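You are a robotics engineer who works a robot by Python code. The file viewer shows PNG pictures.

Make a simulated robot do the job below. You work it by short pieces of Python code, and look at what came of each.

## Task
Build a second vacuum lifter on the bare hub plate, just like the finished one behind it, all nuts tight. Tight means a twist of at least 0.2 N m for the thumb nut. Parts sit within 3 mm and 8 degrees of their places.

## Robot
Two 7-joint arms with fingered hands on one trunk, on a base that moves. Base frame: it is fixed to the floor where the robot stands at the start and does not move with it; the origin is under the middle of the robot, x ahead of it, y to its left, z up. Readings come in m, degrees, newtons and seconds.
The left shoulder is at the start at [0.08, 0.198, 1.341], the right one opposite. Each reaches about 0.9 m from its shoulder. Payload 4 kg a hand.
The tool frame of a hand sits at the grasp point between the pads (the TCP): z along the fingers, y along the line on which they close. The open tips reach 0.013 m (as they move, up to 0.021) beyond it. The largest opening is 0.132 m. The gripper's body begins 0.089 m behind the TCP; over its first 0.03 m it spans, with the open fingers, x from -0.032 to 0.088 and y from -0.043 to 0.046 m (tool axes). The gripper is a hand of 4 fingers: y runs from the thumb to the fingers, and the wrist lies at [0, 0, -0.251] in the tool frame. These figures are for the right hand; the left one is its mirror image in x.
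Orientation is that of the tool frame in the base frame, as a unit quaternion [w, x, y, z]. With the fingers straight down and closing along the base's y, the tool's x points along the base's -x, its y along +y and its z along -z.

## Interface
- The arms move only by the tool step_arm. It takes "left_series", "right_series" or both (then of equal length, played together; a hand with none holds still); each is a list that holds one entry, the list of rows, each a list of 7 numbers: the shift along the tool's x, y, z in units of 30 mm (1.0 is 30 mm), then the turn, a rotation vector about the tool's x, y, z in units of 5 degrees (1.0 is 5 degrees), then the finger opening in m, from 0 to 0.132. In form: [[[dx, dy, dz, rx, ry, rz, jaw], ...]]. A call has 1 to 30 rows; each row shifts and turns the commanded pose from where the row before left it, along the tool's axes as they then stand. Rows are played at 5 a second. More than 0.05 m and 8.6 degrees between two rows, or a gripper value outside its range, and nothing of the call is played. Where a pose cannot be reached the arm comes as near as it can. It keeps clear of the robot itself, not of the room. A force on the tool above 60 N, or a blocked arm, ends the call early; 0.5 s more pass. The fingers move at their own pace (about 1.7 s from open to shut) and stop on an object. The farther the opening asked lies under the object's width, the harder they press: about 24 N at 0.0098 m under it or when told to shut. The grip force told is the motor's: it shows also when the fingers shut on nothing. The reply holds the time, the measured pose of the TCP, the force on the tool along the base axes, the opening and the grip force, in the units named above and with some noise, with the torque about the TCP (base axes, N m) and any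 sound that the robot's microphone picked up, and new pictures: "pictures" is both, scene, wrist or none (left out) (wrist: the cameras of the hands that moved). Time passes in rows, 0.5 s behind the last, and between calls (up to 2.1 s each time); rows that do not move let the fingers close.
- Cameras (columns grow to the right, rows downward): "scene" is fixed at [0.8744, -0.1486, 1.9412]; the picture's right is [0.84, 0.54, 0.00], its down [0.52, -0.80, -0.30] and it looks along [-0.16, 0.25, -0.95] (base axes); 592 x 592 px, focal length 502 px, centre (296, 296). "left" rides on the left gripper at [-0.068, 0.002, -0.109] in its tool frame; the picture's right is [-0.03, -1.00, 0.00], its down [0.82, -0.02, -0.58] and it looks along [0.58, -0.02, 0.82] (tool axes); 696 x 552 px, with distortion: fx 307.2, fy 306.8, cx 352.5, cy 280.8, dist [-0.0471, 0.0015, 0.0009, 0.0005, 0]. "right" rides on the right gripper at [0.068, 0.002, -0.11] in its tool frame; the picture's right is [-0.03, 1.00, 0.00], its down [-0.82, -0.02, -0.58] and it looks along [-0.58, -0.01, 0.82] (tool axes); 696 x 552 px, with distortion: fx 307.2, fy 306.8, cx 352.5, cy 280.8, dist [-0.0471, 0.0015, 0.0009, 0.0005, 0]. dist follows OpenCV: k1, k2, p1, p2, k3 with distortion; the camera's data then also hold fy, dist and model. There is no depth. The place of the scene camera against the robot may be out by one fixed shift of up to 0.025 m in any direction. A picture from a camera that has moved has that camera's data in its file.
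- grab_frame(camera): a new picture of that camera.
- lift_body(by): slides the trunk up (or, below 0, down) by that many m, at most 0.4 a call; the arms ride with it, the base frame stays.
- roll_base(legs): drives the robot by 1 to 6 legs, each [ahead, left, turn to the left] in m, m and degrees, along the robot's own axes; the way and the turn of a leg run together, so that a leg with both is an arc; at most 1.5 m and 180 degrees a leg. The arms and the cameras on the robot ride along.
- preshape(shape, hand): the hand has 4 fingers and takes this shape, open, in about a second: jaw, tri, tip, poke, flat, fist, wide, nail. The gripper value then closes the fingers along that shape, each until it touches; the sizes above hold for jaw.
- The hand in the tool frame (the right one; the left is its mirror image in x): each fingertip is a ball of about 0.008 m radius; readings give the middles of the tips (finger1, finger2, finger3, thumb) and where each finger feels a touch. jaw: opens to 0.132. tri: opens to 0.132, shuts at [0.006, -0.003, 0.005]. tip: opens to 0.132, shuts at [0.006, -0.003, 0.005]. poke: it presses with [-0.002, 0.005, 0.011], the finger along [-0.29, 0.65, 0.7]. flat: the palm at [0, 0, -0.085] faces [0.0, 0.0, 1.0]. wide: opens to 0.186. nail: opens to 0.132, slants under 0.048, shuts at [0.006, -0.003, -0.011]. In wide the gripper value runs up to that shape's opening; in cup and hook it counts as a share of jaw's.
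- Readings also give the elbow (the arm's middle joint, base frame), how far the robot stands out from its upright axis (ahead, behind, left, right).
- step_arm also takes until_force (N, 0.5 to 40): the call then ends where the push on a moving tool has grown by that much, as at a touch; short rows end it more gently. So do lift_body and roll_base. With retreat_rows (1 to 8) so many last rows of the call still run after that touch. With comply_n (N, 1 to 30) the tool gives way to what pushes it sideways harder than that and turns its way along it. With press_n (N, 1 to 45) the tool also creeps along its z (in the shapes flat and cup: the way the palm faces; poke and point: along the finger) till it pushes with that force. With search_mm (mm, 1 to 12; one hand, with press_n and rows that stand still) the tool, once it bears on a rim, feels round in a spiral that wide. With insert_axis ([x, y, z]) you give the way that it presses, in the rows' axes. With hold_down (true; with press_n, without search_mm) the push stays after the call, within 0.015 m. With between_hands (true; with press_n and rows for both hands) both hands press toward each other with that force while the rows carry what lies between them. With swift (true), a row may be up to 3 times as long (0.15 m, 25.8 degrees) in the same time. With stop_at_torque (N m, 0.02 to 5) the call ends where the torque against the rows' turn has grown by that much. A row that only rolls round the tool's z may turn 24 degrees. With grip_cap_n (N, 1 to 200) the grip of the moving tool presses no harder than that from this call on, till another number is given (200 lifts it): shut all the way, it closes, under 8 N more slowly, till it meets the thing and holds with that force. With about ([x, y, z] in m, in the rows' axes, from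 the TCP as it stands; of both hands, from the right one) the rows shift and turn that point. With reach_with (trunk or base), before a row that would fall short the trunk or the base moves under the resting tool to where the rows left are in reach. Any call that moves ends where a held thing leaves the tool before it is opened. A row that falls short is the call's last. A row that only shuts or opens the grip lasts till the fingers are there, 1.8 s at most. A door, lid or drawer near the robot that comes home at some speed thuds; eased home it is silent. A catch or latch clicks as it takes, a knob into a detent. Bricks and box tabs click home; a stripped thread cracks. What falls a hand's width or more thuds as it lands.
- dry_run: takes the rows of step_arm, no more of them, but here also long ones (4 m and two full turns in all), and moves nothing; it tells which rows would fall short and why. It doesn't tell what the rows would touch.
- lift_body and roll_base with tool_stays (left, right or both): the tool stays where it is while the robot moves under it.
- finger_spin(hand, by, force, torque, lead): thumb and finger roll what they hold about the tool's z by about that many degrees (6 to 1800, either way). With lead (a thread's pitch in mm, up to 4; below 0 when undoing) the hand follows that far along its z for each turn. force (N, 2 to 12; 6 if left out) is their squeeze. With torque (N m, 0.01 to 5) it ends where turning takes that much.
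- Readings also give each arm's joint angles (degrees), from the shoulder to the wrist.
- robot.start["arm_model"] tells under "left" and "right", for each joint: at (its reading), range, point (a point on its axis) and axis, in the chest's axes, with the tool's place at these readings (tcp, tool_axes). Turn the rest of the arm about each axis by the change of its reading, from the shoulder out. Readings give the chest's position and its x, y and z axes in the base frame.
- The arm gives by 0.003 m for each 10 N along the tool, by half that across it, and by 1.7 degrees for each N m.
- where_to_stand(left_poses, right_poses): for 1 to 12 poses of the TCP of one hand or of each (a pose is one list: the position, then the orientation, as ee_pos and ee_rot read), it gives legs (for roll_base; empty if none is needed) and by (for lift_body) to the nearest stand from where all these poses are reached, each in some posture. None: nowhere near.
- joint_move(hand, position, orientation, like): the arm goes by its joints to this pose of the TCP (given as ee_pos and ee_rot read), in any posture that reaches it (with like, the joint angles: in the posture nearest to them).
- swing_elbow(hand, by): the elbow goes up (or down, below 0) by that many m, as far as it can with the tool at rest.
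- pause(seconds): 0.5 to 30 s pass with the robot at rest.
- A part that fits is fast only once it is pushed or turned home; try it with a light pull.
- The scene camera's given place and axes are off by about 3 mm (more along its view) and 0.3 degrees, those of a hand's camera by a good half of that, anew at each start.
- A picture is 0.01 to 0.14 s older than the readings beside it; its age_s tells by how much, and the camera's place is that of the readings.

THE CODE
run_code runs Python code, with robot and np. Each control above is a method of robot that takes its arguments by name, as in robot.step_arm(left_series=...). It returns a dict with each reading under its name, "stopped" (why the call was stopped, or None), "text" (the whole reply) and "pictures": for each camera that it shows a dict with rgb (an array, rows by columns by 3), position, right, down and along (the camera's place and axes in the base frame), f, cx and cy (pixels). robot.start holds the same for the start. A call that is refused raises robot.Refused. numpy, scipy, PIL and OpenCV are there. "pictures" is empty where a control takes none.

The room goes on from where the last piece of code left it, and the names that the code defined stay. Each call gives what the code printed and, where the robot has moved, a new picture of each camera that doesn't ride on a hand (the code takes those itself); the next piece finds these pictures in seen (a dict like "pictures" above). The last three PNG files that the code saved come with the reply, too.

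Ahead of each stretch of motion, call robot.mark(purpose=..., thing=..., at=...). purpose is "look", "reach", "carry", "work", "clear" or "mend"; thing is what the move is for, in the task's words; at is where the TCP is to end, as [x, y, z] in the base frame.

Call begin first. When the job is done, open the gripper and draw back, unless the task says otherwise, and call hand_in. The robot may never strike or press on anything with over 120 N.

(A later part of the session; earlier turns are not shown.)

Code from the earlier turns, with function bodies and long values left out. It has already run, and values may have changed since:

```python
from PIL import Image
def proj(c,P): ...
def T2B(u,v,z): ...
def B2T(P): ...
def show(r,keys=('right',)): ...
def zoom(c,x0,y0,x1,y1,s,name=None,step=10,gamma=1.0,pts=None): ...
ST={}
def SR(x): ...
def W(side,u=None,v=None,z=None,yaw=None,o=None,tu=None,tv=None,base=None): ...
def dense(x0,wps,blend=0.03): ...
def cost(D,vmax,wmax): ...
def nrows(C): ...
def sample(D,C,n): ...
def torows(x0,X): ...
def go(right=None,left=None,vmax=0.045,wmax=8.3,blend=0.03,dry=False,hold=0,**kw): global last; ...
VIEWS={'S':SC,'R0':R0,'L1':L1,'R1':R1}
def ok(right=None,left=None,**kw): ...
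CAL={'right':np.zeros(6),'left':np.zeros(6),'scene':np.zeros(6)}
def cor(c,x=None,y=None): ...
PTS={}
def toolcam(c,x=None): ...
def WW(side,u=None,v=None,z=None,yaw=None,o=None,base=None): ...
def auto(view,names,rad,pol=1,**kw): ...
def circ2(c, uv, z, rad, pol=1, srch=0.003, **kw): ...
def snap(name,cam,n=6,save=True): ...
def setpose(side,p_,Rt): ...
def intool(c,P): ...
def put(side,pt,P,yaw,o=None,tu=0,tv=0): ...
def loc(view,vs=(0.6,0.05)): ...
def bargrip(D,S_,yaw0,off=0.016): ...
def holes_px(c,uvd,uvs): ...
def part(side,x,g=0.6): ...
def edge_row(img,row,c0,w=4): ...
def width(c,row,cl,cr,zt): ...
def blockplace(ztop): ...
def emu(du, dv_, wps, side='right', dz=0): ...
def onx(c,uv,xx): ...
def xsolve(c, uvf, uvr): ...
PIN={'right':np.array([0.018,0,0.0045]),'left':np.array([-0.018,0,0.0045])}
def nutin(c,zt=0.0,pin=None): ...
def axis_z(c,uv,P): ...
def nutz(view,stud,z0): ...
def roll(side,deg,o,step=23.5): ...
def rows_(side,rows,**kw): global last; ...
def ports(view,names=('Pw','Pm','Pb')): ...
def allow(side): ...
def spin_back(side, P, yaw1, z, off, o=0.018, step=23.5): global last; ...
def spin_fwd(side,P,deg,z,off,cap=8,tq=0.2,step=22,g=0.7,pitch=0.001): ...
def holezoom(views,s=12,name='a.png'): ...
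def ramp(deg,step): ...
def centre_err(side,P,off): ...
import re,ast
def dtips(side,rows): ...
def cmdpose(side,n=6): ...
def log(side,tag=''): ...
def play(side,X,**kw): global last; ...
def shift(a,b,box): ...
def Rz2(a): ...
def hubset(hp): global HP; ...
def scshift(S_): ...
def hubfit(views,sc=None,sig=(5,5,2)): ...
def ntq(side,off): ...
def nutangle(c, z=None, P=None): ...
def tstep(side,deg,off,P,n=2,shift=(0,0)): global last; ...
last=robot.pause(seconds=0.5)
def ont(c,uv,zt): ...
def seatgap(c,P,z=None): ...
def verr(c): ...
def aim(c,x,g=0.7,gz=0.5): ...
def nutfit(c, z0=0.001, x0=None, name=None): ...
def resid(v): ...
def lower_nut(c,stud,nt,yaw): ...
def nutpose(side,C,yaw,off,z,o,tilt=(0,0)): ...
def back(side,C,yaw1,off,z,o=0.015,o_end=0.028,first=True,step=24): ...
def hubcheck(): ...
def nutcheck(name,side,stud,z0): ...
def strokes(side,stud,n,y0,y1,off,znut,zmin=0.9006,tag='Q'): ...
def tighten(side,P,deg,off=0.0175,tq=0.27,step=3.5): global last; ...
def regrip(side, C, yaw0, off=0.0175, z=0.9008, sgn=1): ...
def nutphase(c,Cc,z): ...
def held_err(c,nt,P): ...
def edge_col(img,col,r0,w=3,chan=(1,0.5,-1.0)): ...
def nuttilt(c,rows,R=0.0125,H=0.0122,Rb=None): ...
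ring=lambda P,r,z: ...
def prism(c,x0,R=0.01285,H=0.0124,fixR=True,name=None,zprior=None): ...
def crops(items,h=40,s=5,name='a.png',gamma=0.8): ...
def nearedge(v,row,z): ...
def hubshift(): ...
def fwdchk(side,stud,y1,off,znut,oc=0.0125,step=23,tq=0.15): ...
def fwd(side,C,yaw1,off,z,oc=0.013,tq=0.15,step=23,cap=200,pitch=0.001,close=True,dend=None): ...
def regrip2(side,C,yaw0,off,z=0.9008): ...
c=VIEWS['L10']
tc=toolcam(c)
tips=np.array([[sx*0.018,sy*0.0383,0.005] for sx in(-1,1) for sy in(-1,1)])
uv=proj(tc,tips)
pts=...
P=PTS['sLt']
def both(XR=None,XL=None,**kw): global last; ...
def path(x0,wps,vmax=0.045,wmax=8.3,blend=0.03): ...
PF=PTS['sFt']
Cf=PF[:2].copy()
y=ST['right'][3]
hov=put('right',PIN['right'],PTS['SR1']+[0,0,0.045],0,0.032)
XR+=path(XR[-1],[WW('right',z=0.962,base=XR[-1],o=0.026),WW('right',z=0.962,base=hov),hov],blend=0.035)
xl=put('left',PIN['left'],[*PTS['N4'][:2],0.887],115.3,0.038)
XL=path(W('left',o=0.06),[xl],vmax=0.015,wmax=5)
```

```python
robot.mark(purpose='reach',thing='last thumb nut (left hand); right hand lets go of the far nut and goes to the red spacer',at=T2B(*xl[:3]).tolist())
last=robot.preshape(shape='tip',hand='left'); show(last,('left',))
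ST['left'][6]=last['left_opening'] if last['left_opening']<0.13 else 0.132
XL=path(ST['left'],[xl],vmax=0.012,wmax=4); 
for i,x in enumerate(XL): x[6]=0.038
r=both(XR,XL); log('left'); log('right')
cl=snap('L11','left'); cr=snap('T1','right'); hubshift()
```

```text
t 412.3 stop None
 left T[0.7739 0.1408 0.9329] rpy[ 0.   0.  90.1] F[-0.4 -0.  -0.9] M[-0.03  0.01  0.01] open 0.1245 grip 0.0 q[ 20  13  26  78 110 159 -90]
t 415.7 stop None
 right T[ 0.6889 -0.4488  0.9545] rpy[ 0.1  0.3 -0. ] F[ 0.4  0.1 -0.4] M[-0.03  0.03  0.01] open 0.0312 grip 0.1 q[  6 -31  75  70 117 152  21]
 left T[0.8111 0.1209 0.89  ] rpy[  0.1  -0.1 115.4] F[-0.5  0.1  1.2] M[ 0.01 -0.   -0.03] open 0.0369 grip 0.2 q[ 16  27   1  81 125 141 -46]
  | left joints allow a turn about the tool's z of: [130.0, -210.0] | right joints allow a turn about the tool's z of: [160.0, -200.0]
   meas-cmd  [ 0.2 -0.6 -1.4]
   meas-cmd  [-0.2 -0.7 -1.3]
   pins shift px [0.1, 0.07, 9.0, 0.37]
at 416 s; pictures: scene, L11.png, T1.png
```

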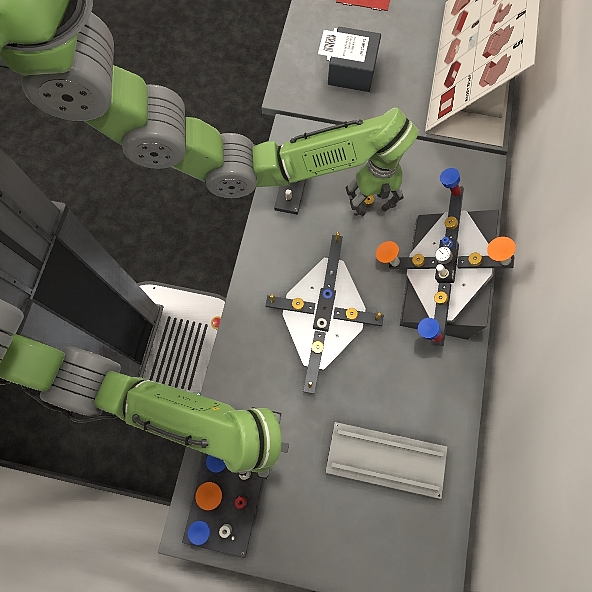

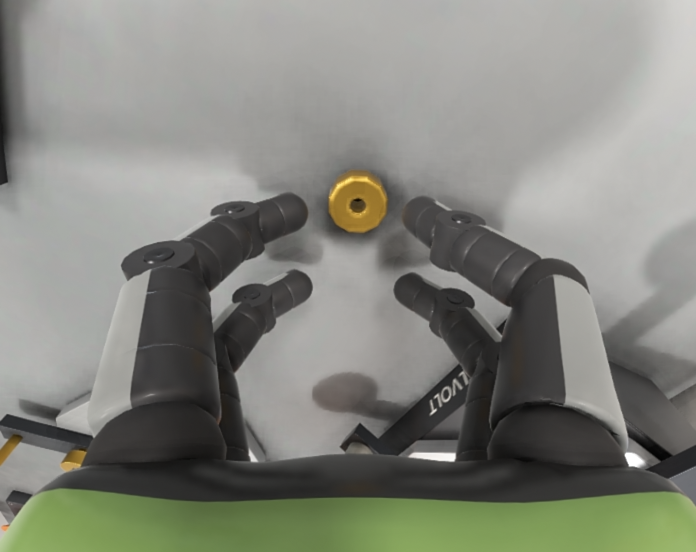

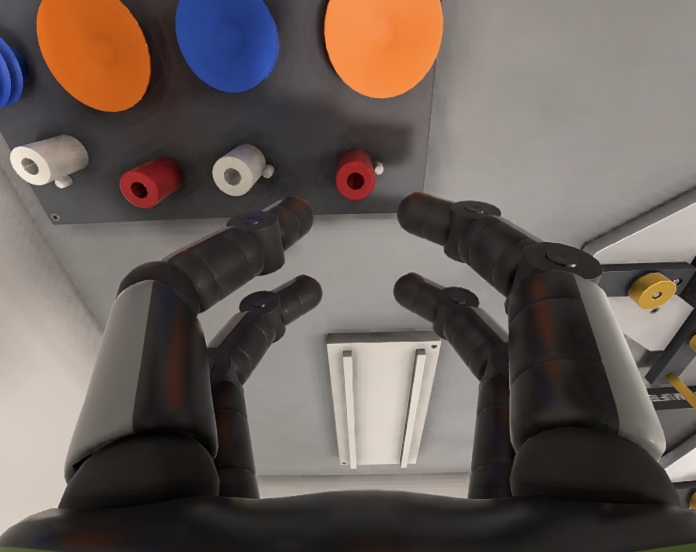

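```python
c=VIEWS['L11']; cc=cor(c)
h=circ2(cc,proj(cc,T2B(*PTS['N4']))[0],0.8762,0.0033,1,chan=(1,0.3,-1),srch=0.002); print(h)
N=np.r_[h[1],0.8762]; print('in tool',(intool(c,N)*1000).round(1)); print(nutphase(c,N,0.8762)); verr(c)
nutfit(c,z0=intool(c,N)[2],name='a.png')
```

```text
(array([357.40696057, 205.21434867]), array([0.8029038 , 0.13815275]), np.float64(0.0032711722816418922), np.float64(0.046829148927714316), np.float64(1.0))
in tool [-18.3  -1.1  13.9]
(np.float64(9.3), [np.float64(9.1), np.float64(9.5)])
   view-cmd [ 0.2 -0.6 -1.4]
nut top [-18.34  -1.1   13.94] bottom [-14.91  -1.3   26.34]
at 416 s; pictures: a.png
```

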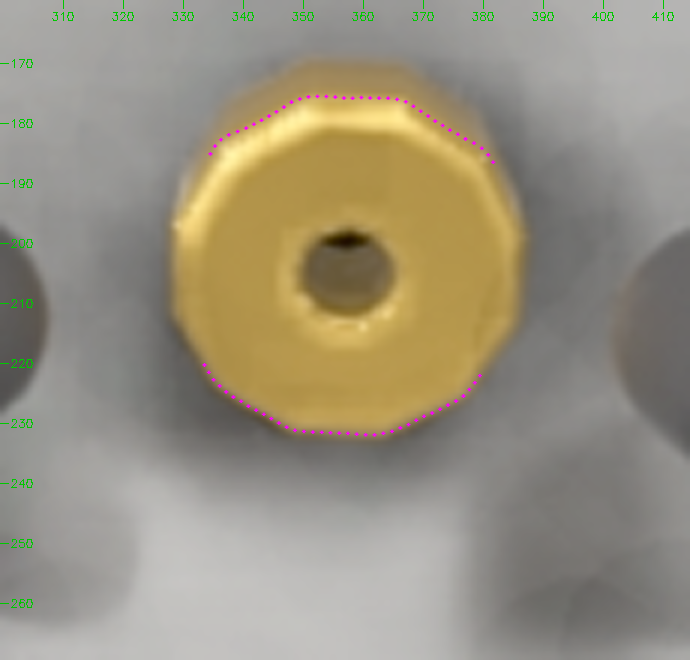

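```python
PTS['N4']=N
xg=put('left',np.array([-0.018,0,0.0008]),N,114.3,0.034); xg=aim(c,xg,0.8,0.8); print(xg-ST['left'])
robot.mark(purpose='reach',thing='last thumb nut',at=T2B(*xg[:3]).tolist())
X=path(ST['left'],[xg],vmax=0.006); r=play('left',X); log('left')
c=snap('L12','left'); cc=cor(c)
h=circ2(cc,proj(cc,T2B(*N))[0],0.8762,0.0033,1,chan=(1,0.3,-1),srch=0.002); N2=np.r_[h[1],0.8762]; print(N2,'in tool',(intool(c,N2)*1000).round(1))
```

```text
view-cmd [ 0.2 -0.6 -1.4]
[ 0.00055728  0.00053155 -0.01340742 -1.          0.          0.         -0.004     ]
t 416.8 stop None
 left T[0.8111 0.121  0.8782] rpy[  0.4  -0.1 114.4] F[-0.  -0.1  0.2] M[-0.03 -0.01 -0.03] open 0.0339 grip 0.0 q[ 16  28   0  80 128 137 -44]
  | left joints allow a turn about the tool's z of: [130.0, -210.0]
   meas-cmd  [-0.3 -1.  -0.2]
[0.80201515 0.13746686 0.8762    ] in tool [-18.1   0.5   1.7]
at 417 s; pictures: scene, L12.png
```

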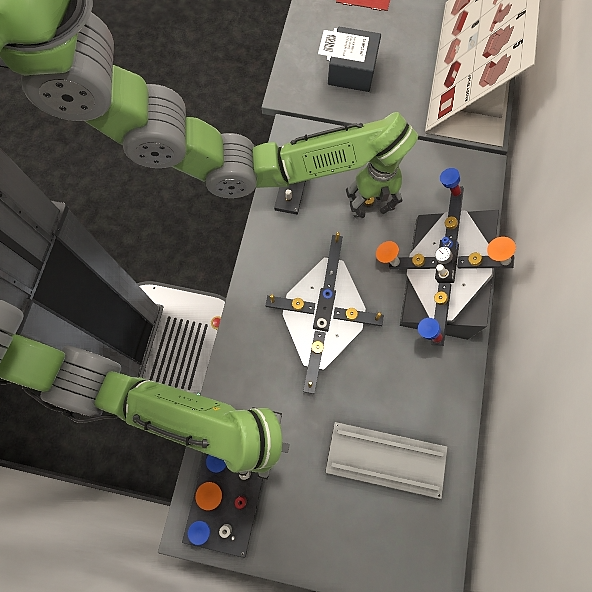

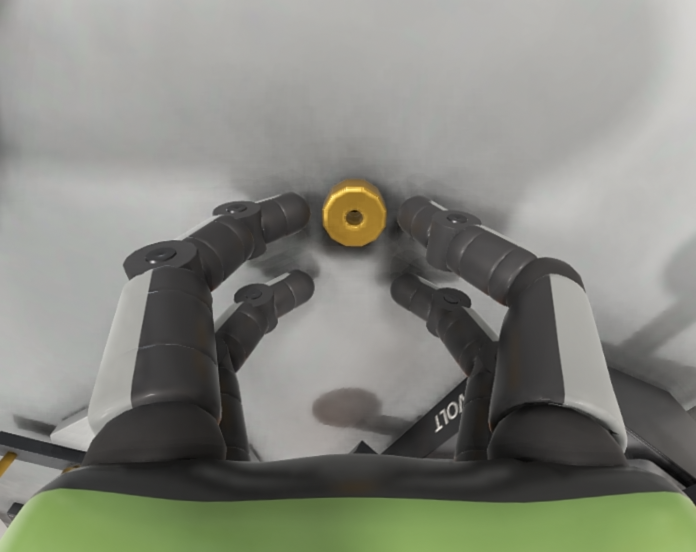

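```python
x=W('left',z=ST['left'][2]-0.0012,o=0.026)
r=play('left',[x,W('left',o=0.012,base=x),W('left',o=0.012,base=x)]); print(r['left_fingertips'],r.get('left_touch'))
c=snap('L13','left'); cc=cor(c)
h=circ2(cc,proj(cc,T2B(*N2))[0],0.8762,0.0033,1,chan=(1,0.3,-1),srch=0.003); N3=np.r_[h[1],0.8762]; nt=intool(c,N3); print(N3,h[0],'in tool',(nt*1000).round(1)); nutfit(c,z0=nt[2],name='a.png')
```

```text
t 418.1 stop None
 left T[0.8099 0.1214 0.8762] rpy[  0.3  -0.  114.4] F[0.3 0.5 0.8] M[-0.01 -0.03 -0.01] open 0.0191 grip 17.5 q[ 16  28   0  79 129 136 -44]
  | left joints allow a turn about the tool's z of: [130.0, -210.0]
[[-0.0174, 0.0193, 0.0053], [0.0181, 0.0078, 0.003], [0.0177, -0.0088, 0.0032], [-0.0179, -0.0194, 0.0058]] [[-0.0182, 0.0111, 0.0053], None, None, [-0.0188, -0.0124, 0.0054]]
[0.80247168 0.13872798 0.8762    ] [354.50618929 217.90162865] in tool [-18.7   0.2  -0.1]
nut top [-18.51   0.18  -0.06] bottom [-16.44   1.91  12.34]
at 418 s; pictures: scene, L13.png, a.png
```

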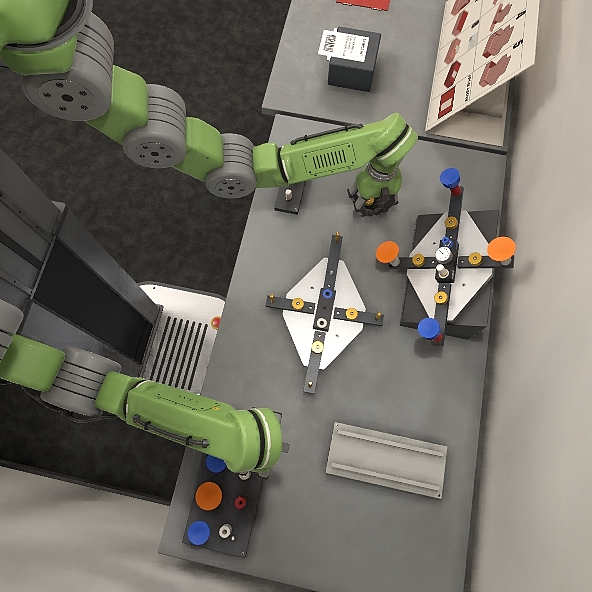

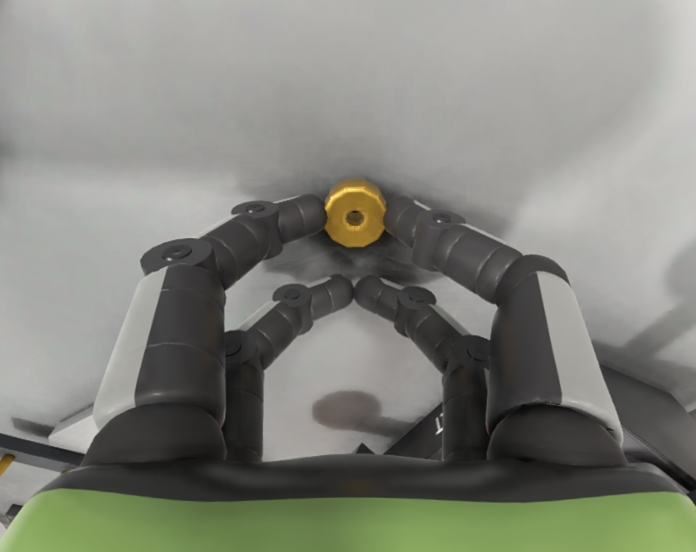

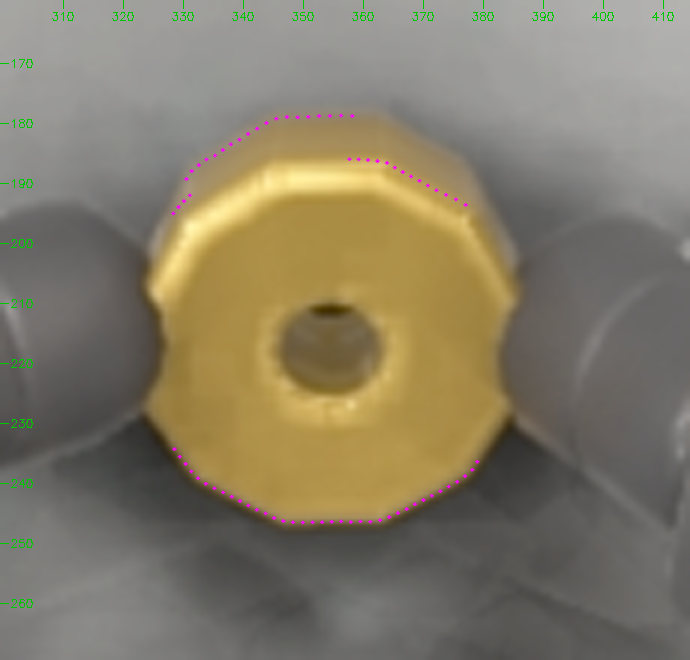

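```python
NT=np.array([-0.0186,0.0002,-0.0001]); P=PTS['sLt']; YAW=175
xh=put('left',NT,P+[0.019,0,0.0126+0.007],YAW)
robot.mark(purpose='carry',thing='last thumb nut to the left stud',at=T2B(*put('left',NT,P+[0,0,0.005],YAW)[:3]).tolist())
wp=[WW('left',z=0.955,u=0.80,v=0.10,yaw=122),WW('left',u=0.785,v=-0.045,z=0.955,yaw=168),xh]
if ok(left=wp,vmax=0.03,wmax=7):
    r=go(left=wp,vmax=0.03,wmax=7,blend=0.03); log('left')
    c=snap('L14','left'); cc=cor(c)
    zoom(c,200,60,520,300,3,'a.png',gamma=0.8,pts=proj(cc,np.array([T2B(*PTS[k]) for k in ('sLt','dLt','h2','h1','sNt','dNt')])))
```

```text
13 ['every row is in reach']
t 421.3 stop None
 left T[ 0.7916 -0.07    0.9177] rpy[  0.1  -0.1 174.8] F[ 0.1 -0.3 -0.7] M[-0.   -0.03  0.  ] open 0.0157 grip 9.7 q[ -7   9  32  74 116 153  27]
  | left joints allow a turn about the tool's z of: [220.0, -150.0]
  err mm left [ 1.4 -1.6 -1. ] rows 13
   meas-cmd  [ 0.6 -1.3 -1.3]
at 421 s; pictures: scene, L14.png, a.png
```

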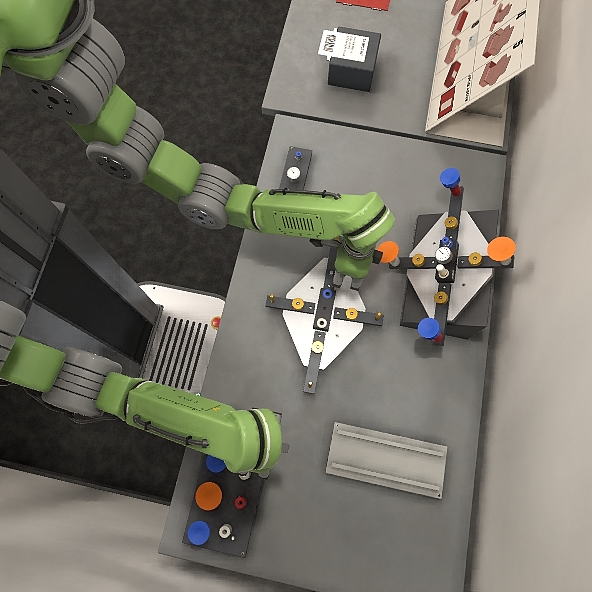

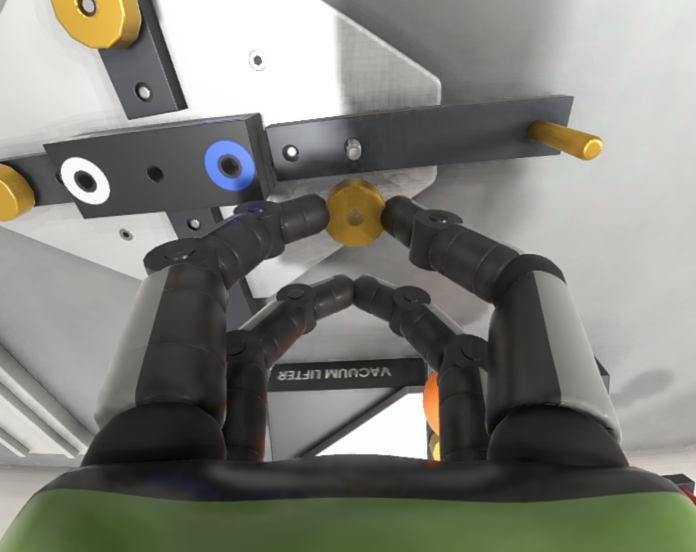

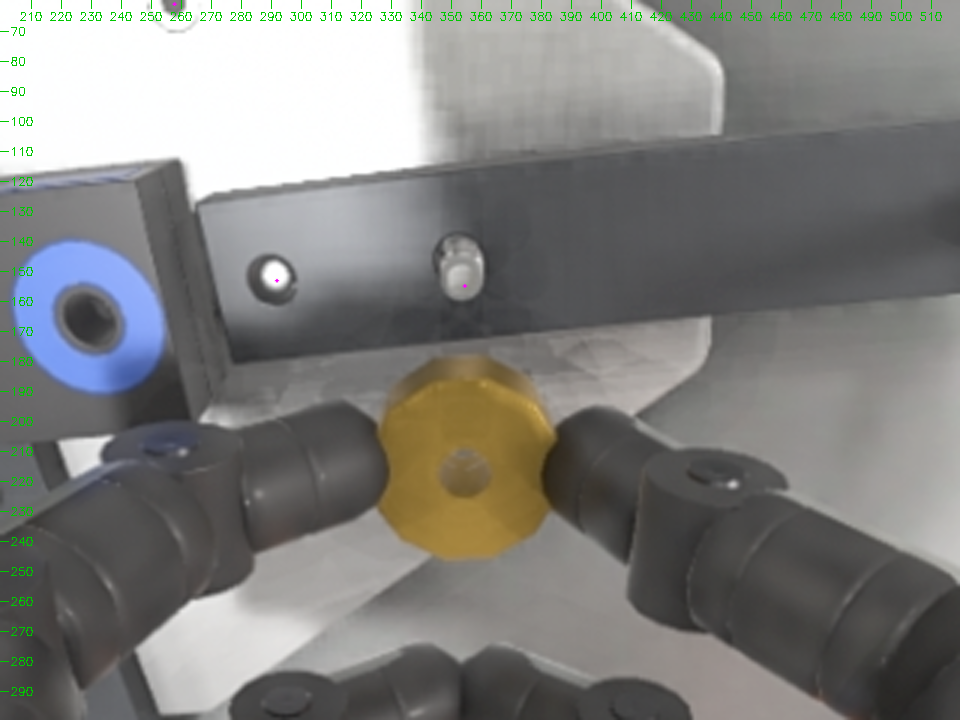

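```python
v='L14'; c=VIEWS[v]
auto(v,['h1','h2'],0.0017,sig=0.25); auto(v,['dLt','dNt','dFt'],0.0019,-1,sig=0.4,srch=0.0015); 
loc(v,vs=(1.0,0.15)); cc=cor(c)
o=circ2(cc,proj(cc,T2B(*PTS['sLt']))[0],0.8992,0.0021,-1,srch=0.0015); print('stud',o,PTS['sLt'])
o2=circ2(cc,proj(cc,T2B(*PTS['sLt']))[0],0.8992,0.003,-1,srch=0.0015,arc=(-90,90)); print('stud',o2)
zoom(c,335,130,375,170,14,'a.png',step=5,pts=[o[0],o2[0],proj(cc,T2B(*PTS['sLt']))[0]])
nutfit(c,z0=-0.0001,name='b.png'); verr(c); print((intool(c,PTS['sLt'])*1000).round(1))
```

```text
L14 h1 [125.5 234.2] [ 0.7902 -0.1986] d 3.3 rms 0.04 good 1.00
L14 h2 [257.3  60. ] [ 0.717  -0.1046] d 3.3 rms 0.02 good 1.00
L14 dLt [291.3 151.2] [ 0.7524 -0.0951] d 3.8 rms 0.03 good 1.00
L14 dNt [143.8  92.2] [ 0.7238 -0.1522] d 4.2 rms 0.06 good 1.00
L14 dFt [194.5 223.3] [ 0.7834 -0.1513] d 4.4 rms 0.10 good 1.00
L14 dv [ 0.47  0.81 -0.62 -0.03 -0.11  0.04] {'h1': [-0.2, 0.0], 'h2': [0.0, -0.1], 'dLt': [0.1, 0.4], 'dNt': [0.1, 0.3], 'dFt': [0.2, -0.3]}
stud (array([354.00766195, 153.72369302]), array([ 0.75285371, -0.06679931]), np.float64(0.0023766533549807525), np.float64(0.09865371860908823), np.float64(0.8958333333333334)) [ 0.75262362 -0.06695312  0.8991557 ]
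stud (array([353.97724225, 153.06299253]), array([ 0.75259408, -0.06679481]), np.float64(0.002562000747013112), np.float64(0.08389674413386973), np.float64(1.0))
nut top [-18.96   0.26  -0.1 ] bottom [-16.75  -1.74  12.3 ]
   view-cmd [ 1.  -1.1 -0.3]
[-38.6   1.1  19.3]
at 421 s; pictures: a.png, b.png
```

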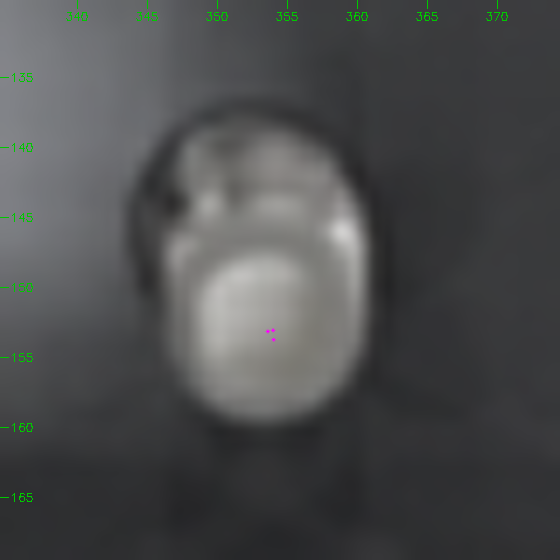

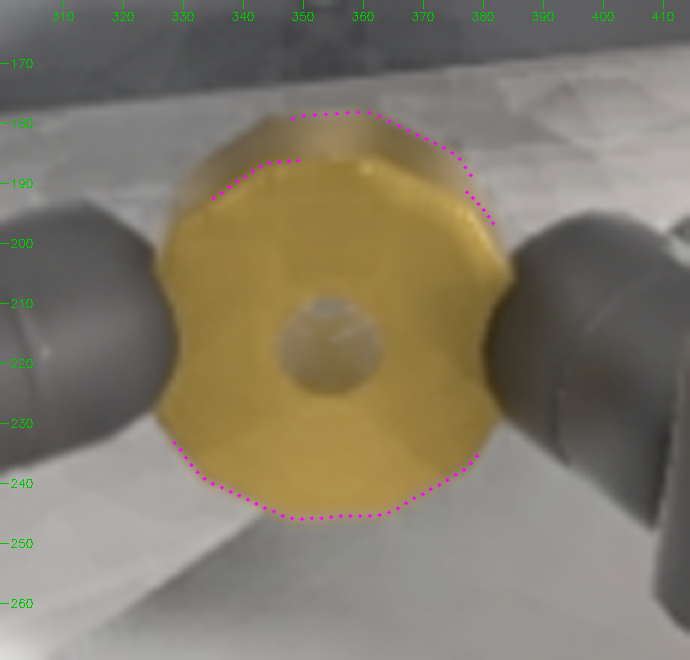

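```python
NT=np.array([-0.0188,0.00025,-0.0001]); P=np.array([0.7526,-0.0669,0.8992])
x=put('left',NT,P+[0,0,0.0126+0.0035],YAW); x[:2]-=np.array([-0.0003,-0.0009]); x[2]+=0.0004
r=play('left',path(ST['left'],[x],vmax=0.007)); log('left')
def lview(nm,names=(('h1','h2'),('dLt','dNt','dFt'))):
    c=snap(nm,'left',n=4,save=False); cc=cor(c)
    def vis(n):
        uv=proj(cc,T2B(*PTS[n]))[0]; return 12<uv[0]<683 and 12<uv[1]<540
    auto(nm,[n for n in names[0] if vis(n)],0.0017,sig=0.25); auto(nm,[n for n in names[1] if vis(n)],0.0019,-1,sig=0.4,srch=0.0015); loc(nm,vs=(1.0,0.1)); return c
c=lview('L15',(('h1','h2'),('dLt','dNt'))); print('stud in tool',(intool(c,P)*1000).round(1)); verr(c); Image.fromarray(c['rgb']).save('a.png')
```

```text
t 422.3 stop None
 left T[ 0.7721 -0.0676  0.9162] rpy[  0.1  -0.  175.1] F[ 0.6 -0.6 -0.5] M[-0.01 -0.02 -0.03] open 0.0157 grip 9.5 q[ -7   4  34  77 114 155  26]
  | left joints allow a turn about the tool's z of: [220.0, -150.0]
   meas-cmd  [-0.5  0.2  0.3]
L15 h1 [133.  263.5] [ 0.7904 -0.1998] d 3.2 rms 0.05 good 0.85
L15 h2 [261.2 109.8] [ 0.7162 -0.1047] d 3.3 rms 0.03 good 1.00
L15 dLt [293.  194.5] [ 0.7524 -0.0952] d 4.2 rms 0.05 good 0.79
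L15 dNt [153.5 139.3] [ 0.7231 -0.1527] d 4.3 rms 0.07 good 1.00
L15 dv [ 0.05  0.52  1.09 -0.02 -0.05  0.04] {'h1': [-0.2, -0.2], 'h2': [0.1, 0.1], 'dLt': [0.2, -0.4], 'dNt': [-0.1, 0.4]}
stud in tool [-19.6   1.2  16.1]
   view-cmd [ 0.5  0.  -0.3]
at 422 s; pictures: scene, a.png
```

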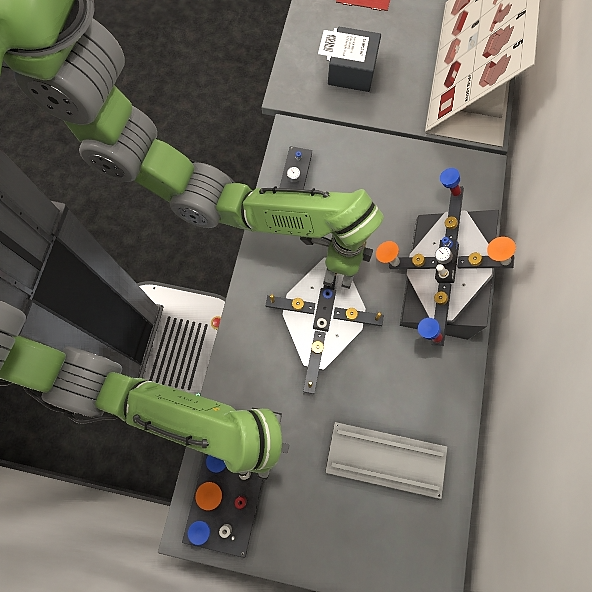

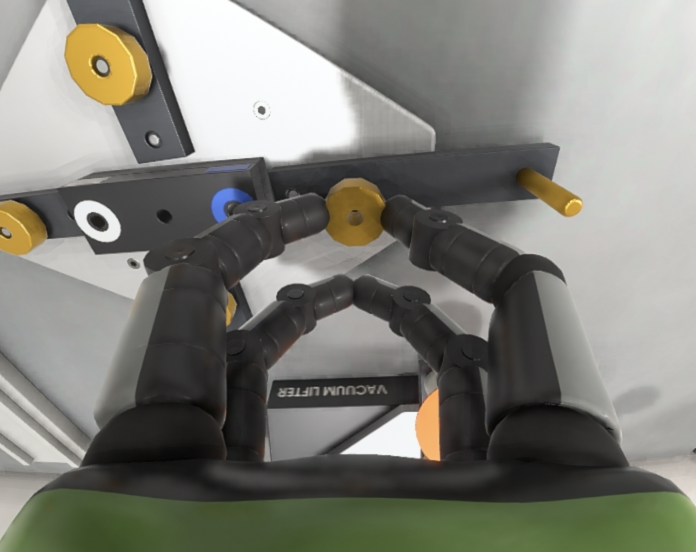

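```python
def nudge(side,e_tool,dz,g=0.55):
    d=B2T(SR(ST[side])@np.array([e_tool[0],e_tool[1],0]))*g; x=ST[side].copy(); x[:2]+=d[:2]; x[2]+=dz; return x
e=intool(c,P)-NT
r=play('left',[nudge('left',e,-0.0022,0.6)]); 
c=lview('L16',(('h1','h2'),('dNt',))); print('stud in tool',(intool(c,P)*1000).round(1)); verr(c)
```

```text
t 422.9 stop None
 left T[ 0.7707 -0.069   0.9123] rpy[  0.1  -0.4 175.1] F[ 0.3  0.4 -0.1] M[ 0.01 -0.03  0.01] open 0.0157 grip 9.5 q[ -7   4  33  78 115 154  27]
  | left joints allow a turn about the tool's z of: [220.0, -150.0]
L16 h1 [131.1 266.8] [ 0.7888 -0.199 ] d 3.3 rms 0.08 good 0.90
L16 h2 [261.1 111.5] [ 0.7152 -0.1044] d 3.3 rms 0.03 good 1.00
L16 dNt [151.3 141.5] [ 0.7221 -0.1523] d 4.2 rms 0.07 good 1.00
L16 dv [ 0.05  1.71  0.85 -0.04 -0.03  0.03] {'h1': [-0.1, -0.1], 'h2': [0.0, -0.0], 'dNt': [0.1, 0.3]}
stud in tool [-19.4   0.7  13.4]
   view-cmd [ 0.9  0.  -0.9]
at 423 s; pictures: scene
```

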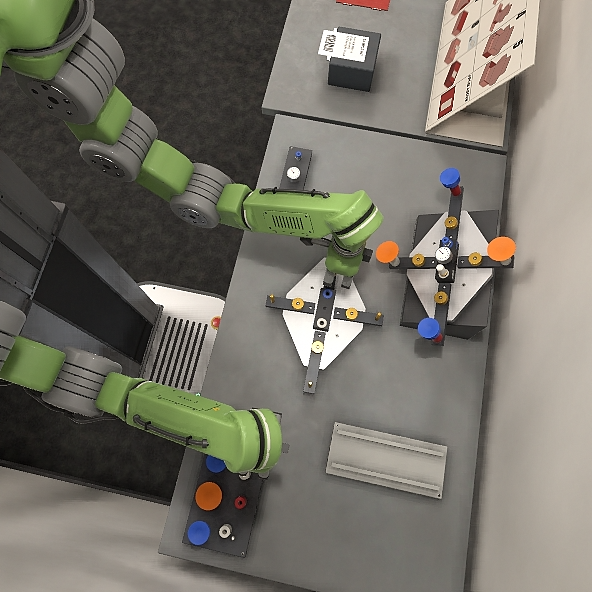

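```python
e=intool(c,P)-NT; x=nudge('left',e,-0.0005,0.8)
X=[x]+[W('left',z=x[2]-0.0015*i,base=x) for i in range(1,8)]
r=play('left',X,until_force=2.5); print(r.get('left_touch'))
c=lview('L17',(('h1','h2'),('dNt',))); print('stud in tool',(intool(c,P)*1000).round(1)); verr(c); nutfit(c,z0=-0.0001,name='b.png')
```

```text
t 425.2 stop stopped in row 8 (left hand): the force on the tool changed by as much as was asked; the commanded pose now lies on the row's line, as far along as the tool got
 left T[ 0.7714 -0.0694  0.9047] rpy[  0.1  -0.1 175.1] F[-0.9  1.1  0.3] M[-0.01  0.01  0.  ] open 0.0157 grip 9.0 q[ -7   5  31  78 117 152  29]
  | left joints allow a turn about the tool's z of: [220.0, -150.0] | stopped in row 8 (left hand): the force on the tool changed by as much as was asked; the commanded pose now lies on the row's line, as far along as the tool got
[[-0.0178, 0.0111, 0.0046], None, None, [-0.0189, -0.0122, 0.0051]]
L17 h1 [125.3 275.2] [ 0.791  -0.1993] d 3.3 rms 0.08 good 0.88
L17 h2 [258.5 115.9] [ 0.7174 -0.1047] d 3.4 rms 0.03 good 1.00
L17 dNt [143.7 147.3] [ 0.7241 -0.1526] d 4.3 rms 0.06 good 1.00
L17 dv [ 0.16 -0.01 -0.26 -0.01 -0.03  0.01] {'h1': [-0.1, -0.0], 'h2': [0.0, -0.1], 'dNt': [0.2, 0.4]}
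stud in tool [-18.7  -0.1   5.7]
   view-cmd [ 0.4 -0.2  0.2]
nut top [-19.33   0.01  -0.1 ] bottom [-18.18  -0.01  12.3 ]
at 425 s; pictures: scene, b.png
```

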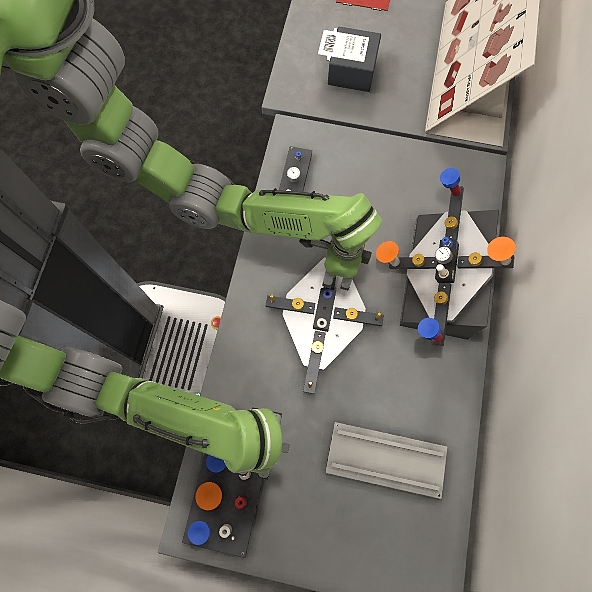

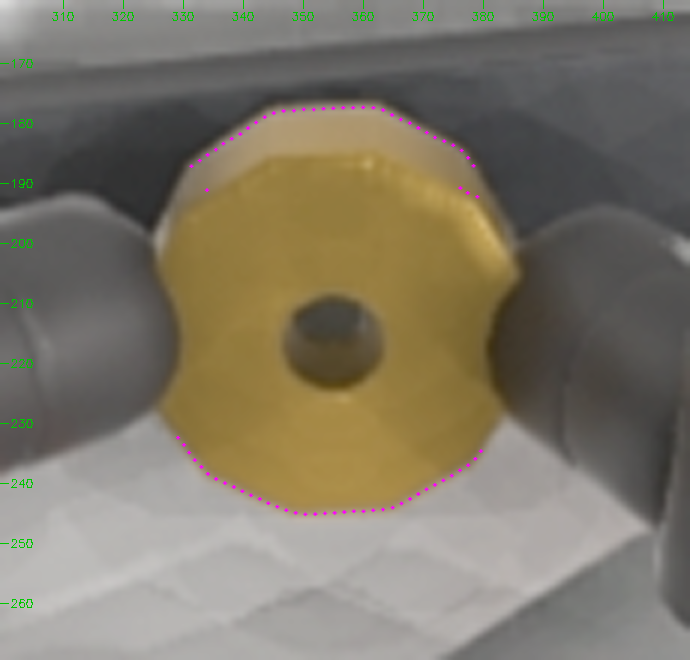

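```python
PTS['sLt']=P.copy(); C=P[:2].copy(); off=0.0132
robot.mark(purpose='work',thing='thumb nut on the left stud',at=T2B(*nutpose('left',C,-35,off,0.9058,0.028)[:3]).tolist())
x1=nutpose('left',C,180,off,0.9058,0.027)
r=play('left',[W('left',o=0.027),x1]); log('left'); centre_err('left',P,off)
znut=fwdchk('left','sLt',-35,off,0.904,oc=0.0128); print(znut)
```

```text
t 426.8 stop None
 left T[ 0.7647 -0.0672  0.906 ] rpy[  -0.    -0.2 -179.8] F[ 0.4 -0.5 -0.3] M[0.02 0.   0.02] open 0.0266 grip 0.0 q[ -7   4  31  80 115 153  32]
  | left joints allow a turn about the tool's z of: [220.0, -150.0]
   meas-cmd  [-1.3  0.  -0.5]
stud in tool [-11.9  -0. ] tcp z 0.9053
t 430.1 stop None
 left T[ 0.7422 -0.0608  0.9061] rpy[  0.3   0.  -35.2] F[ 3.7 -0.2  0.4] M[ 0.01 -0.03  0.04] open 0.0158 grip 7.2 q[  -6  -19   71   53  131  132 -167]
  | left joints allow a turn about the tool's z of: [10.0, -360.0]
[[-0.0171, 0.0175, 0.0051], [0.0183, 0.0056, 0.0019], [0.0185, -0.007, 0.0018], [-0.0176, -0.016, 0.0046]] [[-0.0173, 0.0119, 0.0058], None, None, [-0.0152, -0.0117, 0.0051]]
stud in tool [-12.1   1.6] tcp z 0.9050
   meas-cmd fwd [-0.  -1.9 -0.2]
Q102 dNt [559.3 161.7] [ 0.7236 -0.1533] d 4.4 rms 0.07 good 1.00
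Q102 dLt [406.4 177.9] [ 0.7528 -0.0956] d 4.0 rms 0.06 good 1.00
Q102 dv [-0.55 -0.12  0.33 -0.   -0.01 -0.01] {'dNt': [-0.1, -0.1], 'dLt': [0.0, 0.1]}
hole [352.3 230.5] 6.7 (np.float64(0.0432829824397055), np.float64(1.0)) -> [ 0.7526 -0.067   0.9028]
   pins shift px [2.62, 0.09, 9.0, 0.3]
0.9028
at 430 s; pictures: scene, a.png, b.png
```

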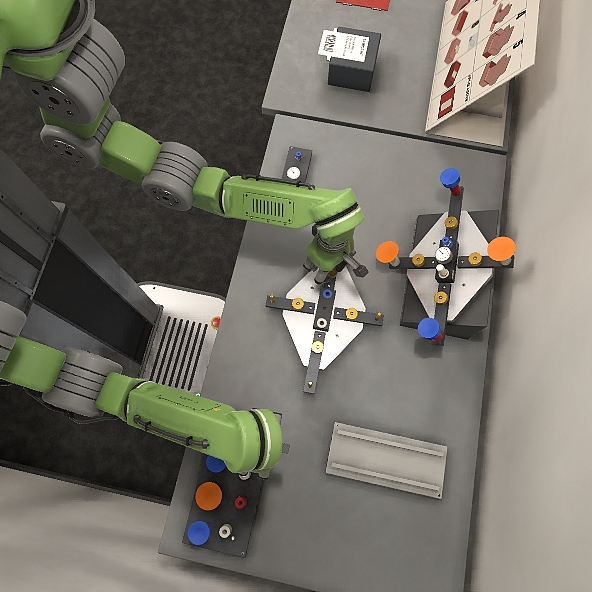

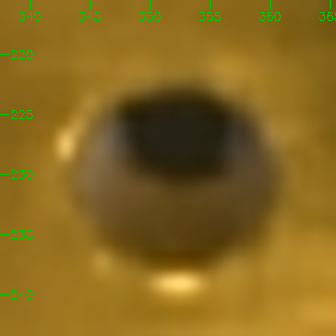

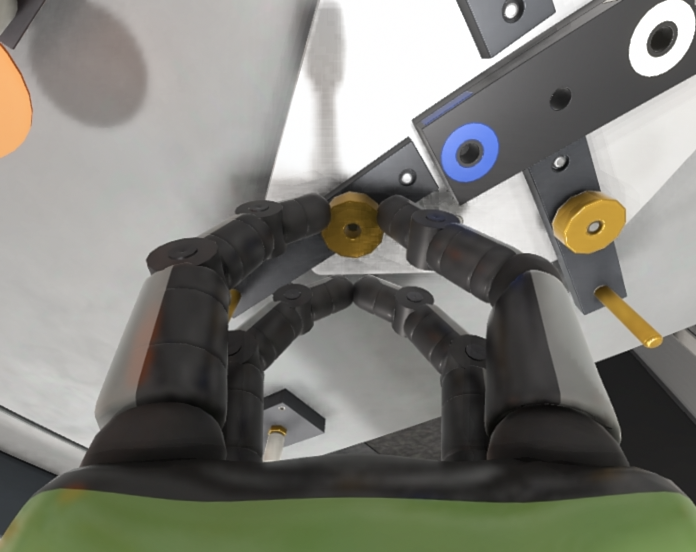

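```python
znut=0.9032; off=0.0135
for i in range(2):
    r=back('left',C,315,off,max(znut+0.0016,0.9018)); log('left','back')
    if r['stopped']: break
    znut=fwdchk('left','sLt',-35,off,znut-0.0002,oc=0.013); print(znut)
    if last['stopped']: break
```

```text
t 435.2 stop None
 left T[ 0.7427 -0.0569  0.9026] rpy[ -0.    0.1 -44.9] F[-0.5  0.4 -0.6] M[0.   0.01 0.01] open 0.0270 grip 0.0 q[ -6   7  15  95 109 160 160]
  | left joints allow a turn about the tool's z of: [360.0, -10.0]
   meas-cmd back [-0.3  0.2 -2.1]
t 439.5 stop None
 left T[ 0.7415 -0.0601  0.9025] rpy[  0.1   0.1 -35.3] F[-0.3  0.   0.2] M[0.   0.   0.04] open 0.0172 grip 10.3 q[  -6  -19   71   51  134  129 -165]
  | left joints allow a turn about the tool's z of: [10.0, -360.0]
[[-0.0183, 0.0188, 0.0055], [0.0181, 0.006, 0.0011], [0.0168, -0.0059, 0.0009], [-0.019, -0.0176, 0.0049]] [[-0.0177, 0.012, 0.0047], None, None, [-0.0192, -0.0121, 0.0048]]
stud in tool [-12.9   0.3] tcp z 0.9028
   meas-cmd fwd [ 0.4 -0.5 -1. ]
Q103 dNt [564.8 159.9] [ 0.7245 -0.153 ] d 4.4 rms 0.08 good 1.00
Q103 dLt [408.7 176.5] [ 0.7536 -0.0952] d 4.0 rms 0.06 good 1.00
Q103 dv [ 0.14  0.32  0.62 -0.01 -0.    0.  ] {'dNt': [-0.2, 0.0], 'dLt': [0.2, 0.0]}
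hole [353.7 229.6] 6.8 (np.float64(0.049547516453647036), np.float64(1.0)) -> [ 0.7526 -0.0669  0.9023]
   pins shift px [1.1, 0.1, 9.0, 0.34]
0.9023
t 444.6 stop None
 left T[ 0.7419 -0.0587  0.9023] rpy[ -0.2   0.1 -45. ] F[1.1 0.2 0.3] M[0.02 0.02 0.  ] open 0.0268 grip 0.1 q[ -6   9  12  97 108 161 159]
  | left joints allow a turn about the tool's z of: [360.0, -10.0]
   meas-cmd back [-1.2 -1.2 -1.6]
t 449.1 stop None
 left T[ 0.7427 -0.0595  0.9017] rpy[  0.   -0.2 -35.2] F[ 2.4 -1.7  0. ] M[-0.    0.02  0.03] open 0.0145 grip 4.9 q[  -6  -18   66   56  133  130 -166]
  | left joints allow a turn about the tool's z of: [10.0, -360.0]
[[-0.0174, 0.017, 0.0057], [0.0177, 0.01, 0.0029], [0.0179, -0.0102, 0.0034], [-0.0192, -0.0157, 0.0057]] [[-0.0169, 0.0107, 0.0056], None, None, [-0.0159, -0.0114, 0.0061]]
stud in tool [-11.9   0.9] tcp z 0.9009
   meas-cmd fwd [ 0.9 -1.6 -2. ]
Q104 dNt [563.7 162.8] [ 0.7249 -0.1529] d 4.3 rms 0.09 good 1.00
Q104 dLt [408.1 179.8] [ 0.7537 -0.0956] d 4.0 rms 0.06 good 1.00
Q104 dv [-0.13  0.71  0.13 -0.01 -0.    0.  ] {'dNt': [0.0, 0.1], 'dLt': [-0.1, 0.0]}
hole [353.4 231.6] 6.7 (np.float64(0.050129439232060764), np.float64(1.0)) -> [ 0.7525 -0.0671  0.9009]
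   seatgap (array([365.34, 232.38]), array([360.82, 232.86]), np.float64(8.2), np.float64(0.2))
   pins shift px [1.21, 0.1, 9.0, 0.37]
0.9009
at 449 s; pictures: scene, a.png, b.png
```

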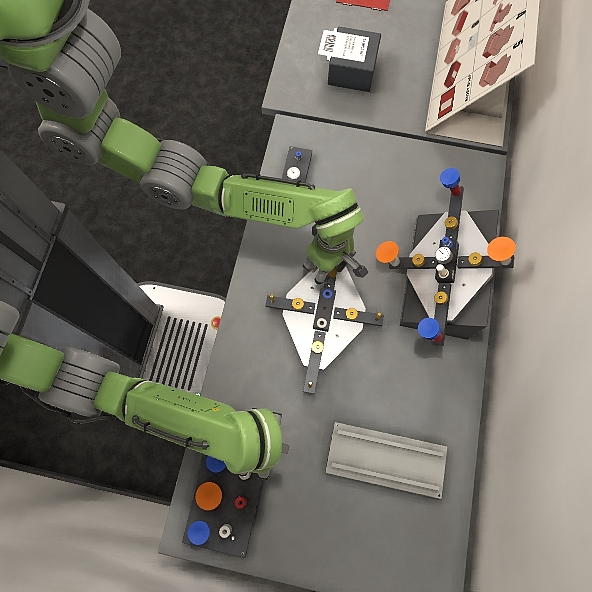

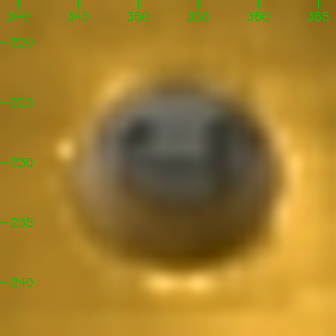

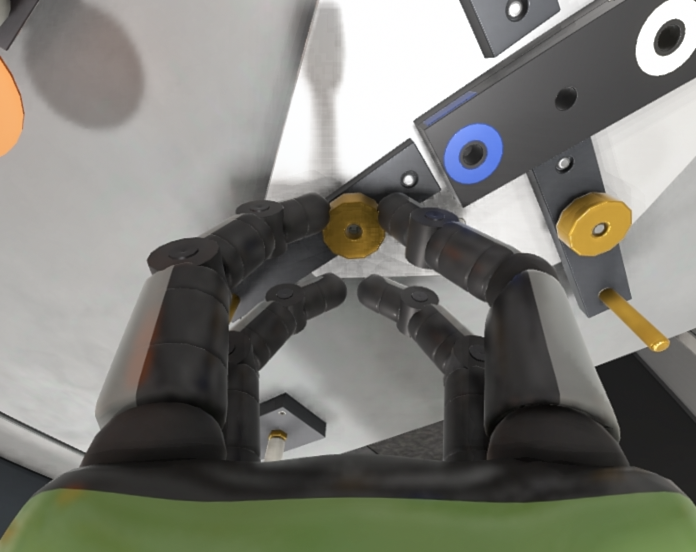

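```python
off=0.0138
r=back('left',C,315,off,0.9036); log('left','back')
if not r['stopped']:
    znut=fwdchk('left','sLt',-35,off,0.9015,oc=0.013,step=19,tq=0.1); print(znut)
```

```text
t 453.8 stop None
 left T[ 0.7439 -0.057   0.902 ] rpy[  0.1  -0.1 -44.6] F[-0.4  0.4 -0.2] M[ 0.02 -0.03  0.02] open 0.0286 grip 0.1 q[ -6  10   9  98 111 158 162]
  | left joints allow a turn about the tool's z of: [360.0, -10.0]
   meas-cmd back [ 0.4  0.1 -0.9]
t 459.1 stop None
 left T[ 0.743  -0.0592  0.9008] rpy[ -0.2  -0.  -35.5] F[ 3.6 -2.4  0. ] M[ 0.02 -0.01  0.04] open 0.0170 grip 9.8 q[  -6  -16   64   57  133  131 -167]
  | left joints allow a turn about the tool's z of: [10.0, -360.0]
[[-0.0175, 0.0163, 0.005], [0.0182, 0.0043, 0.0009], [0.018, -0.007, 0.0009], [-0.018, -0.0172, 0.0045]] [[-0.0168, 0.011, 0.0049], None, None, [-0.0146, -0.0122, 0.0053]]
stud in tool [-11.1   0.2] tcp z 0.9008
   meas-cmd fwd [ 2.2 -1.6 -1.5]
Q105 dNt [565.2 163.7] [ 0.7248 -0.1532] d 4.3 rms 0.08 good 1.00
Q105 dFt [516.4   9.2] [ 0.7848 -0.152 ] d 4.0 rms 0.03 good 1.00
Q105 dLt [409.1 181.1] [ 0.7539 -0.0955] d 4.0 rms 0.06 good 1.00
Q105 dv [ 0.09  0.65  0.64 -0.01 -0.01  0.01] {'dNt': [-0.3, -0.1], 'dFt': [0.3, 0.1], 'dLt': [-0.1, 0.1]}
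hole [354.6 232.4] 6.7 (np.float64(0.05060334902123008), np.float64(1.0)) -> [ 0.7525 -0.0671  0.9   ]
   seatgap (array([353.85, 231.81]), array([354.57, 232.28]), np.float64(6.7), np.float64(0.4))
   pins shift px [1.57, 0.09, 9.0, 0.32]
0.9
at 459 s; pictures: scene, a.png, b.png
```

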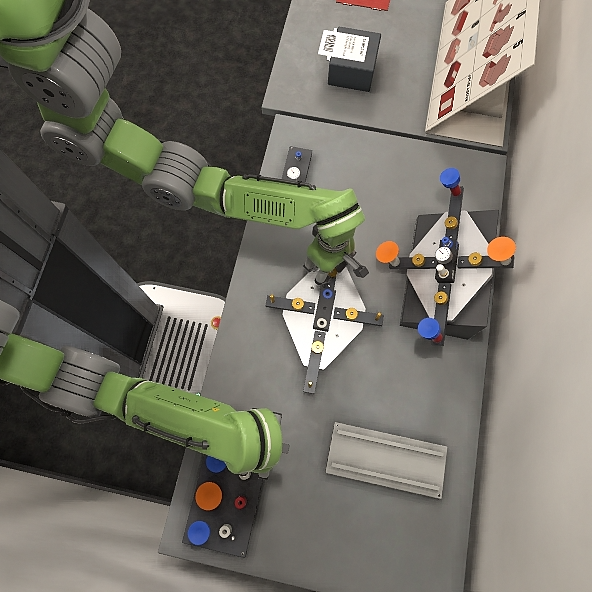

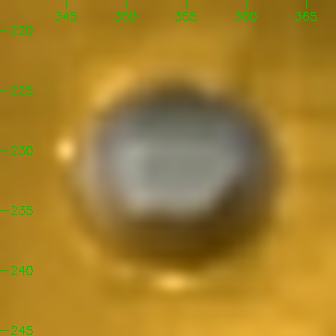

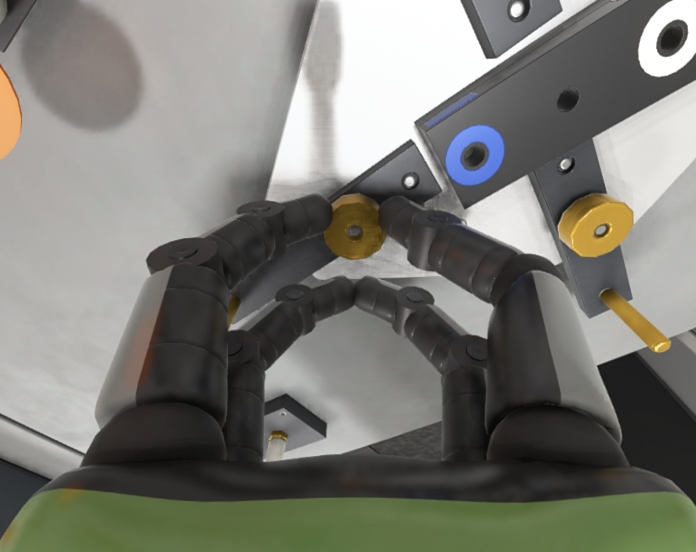

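```python
a=nutphase(VIEWS['Q105'],P,0.9003); print(a)
y0=290+((a[0]-16-290)%30); print(y0)
r=back('left',C,y0,0.0178,0.9018,o_end=0.031); log('left','back'); centre_err('left',P,0.0178)
c=snap('tmp','left',n=4); print(nutangle(c,P=P))
```

```text
(np.float64(18.1), [np.float64(18.7), np.float64(17.5)])
302.1
t 464.4 stop None
 left T[ 0.7426 -0.0516  0.8992] rpy[ -0.3   0.  -57.7] F[ 0.2 -0.2 -0.2] M[0.04 0.01 0.  ] open 0.0294 grip 0.0 q[ -5   9  10  97 113 156 150]
  | left joints allow a turn about the tool's z of: [350.0, -20.0]
   meas-cmd back [-0.2  0.1 -2.3]
stud in tool [-18.    0.1] tcp z 0.8995
(np.float64(25.9), [np.float64(26.1), np.float64(25.8)], array([-18.4,  -0.3,   0.3]))
at 464 s; pictures: scene, tmp.png
```

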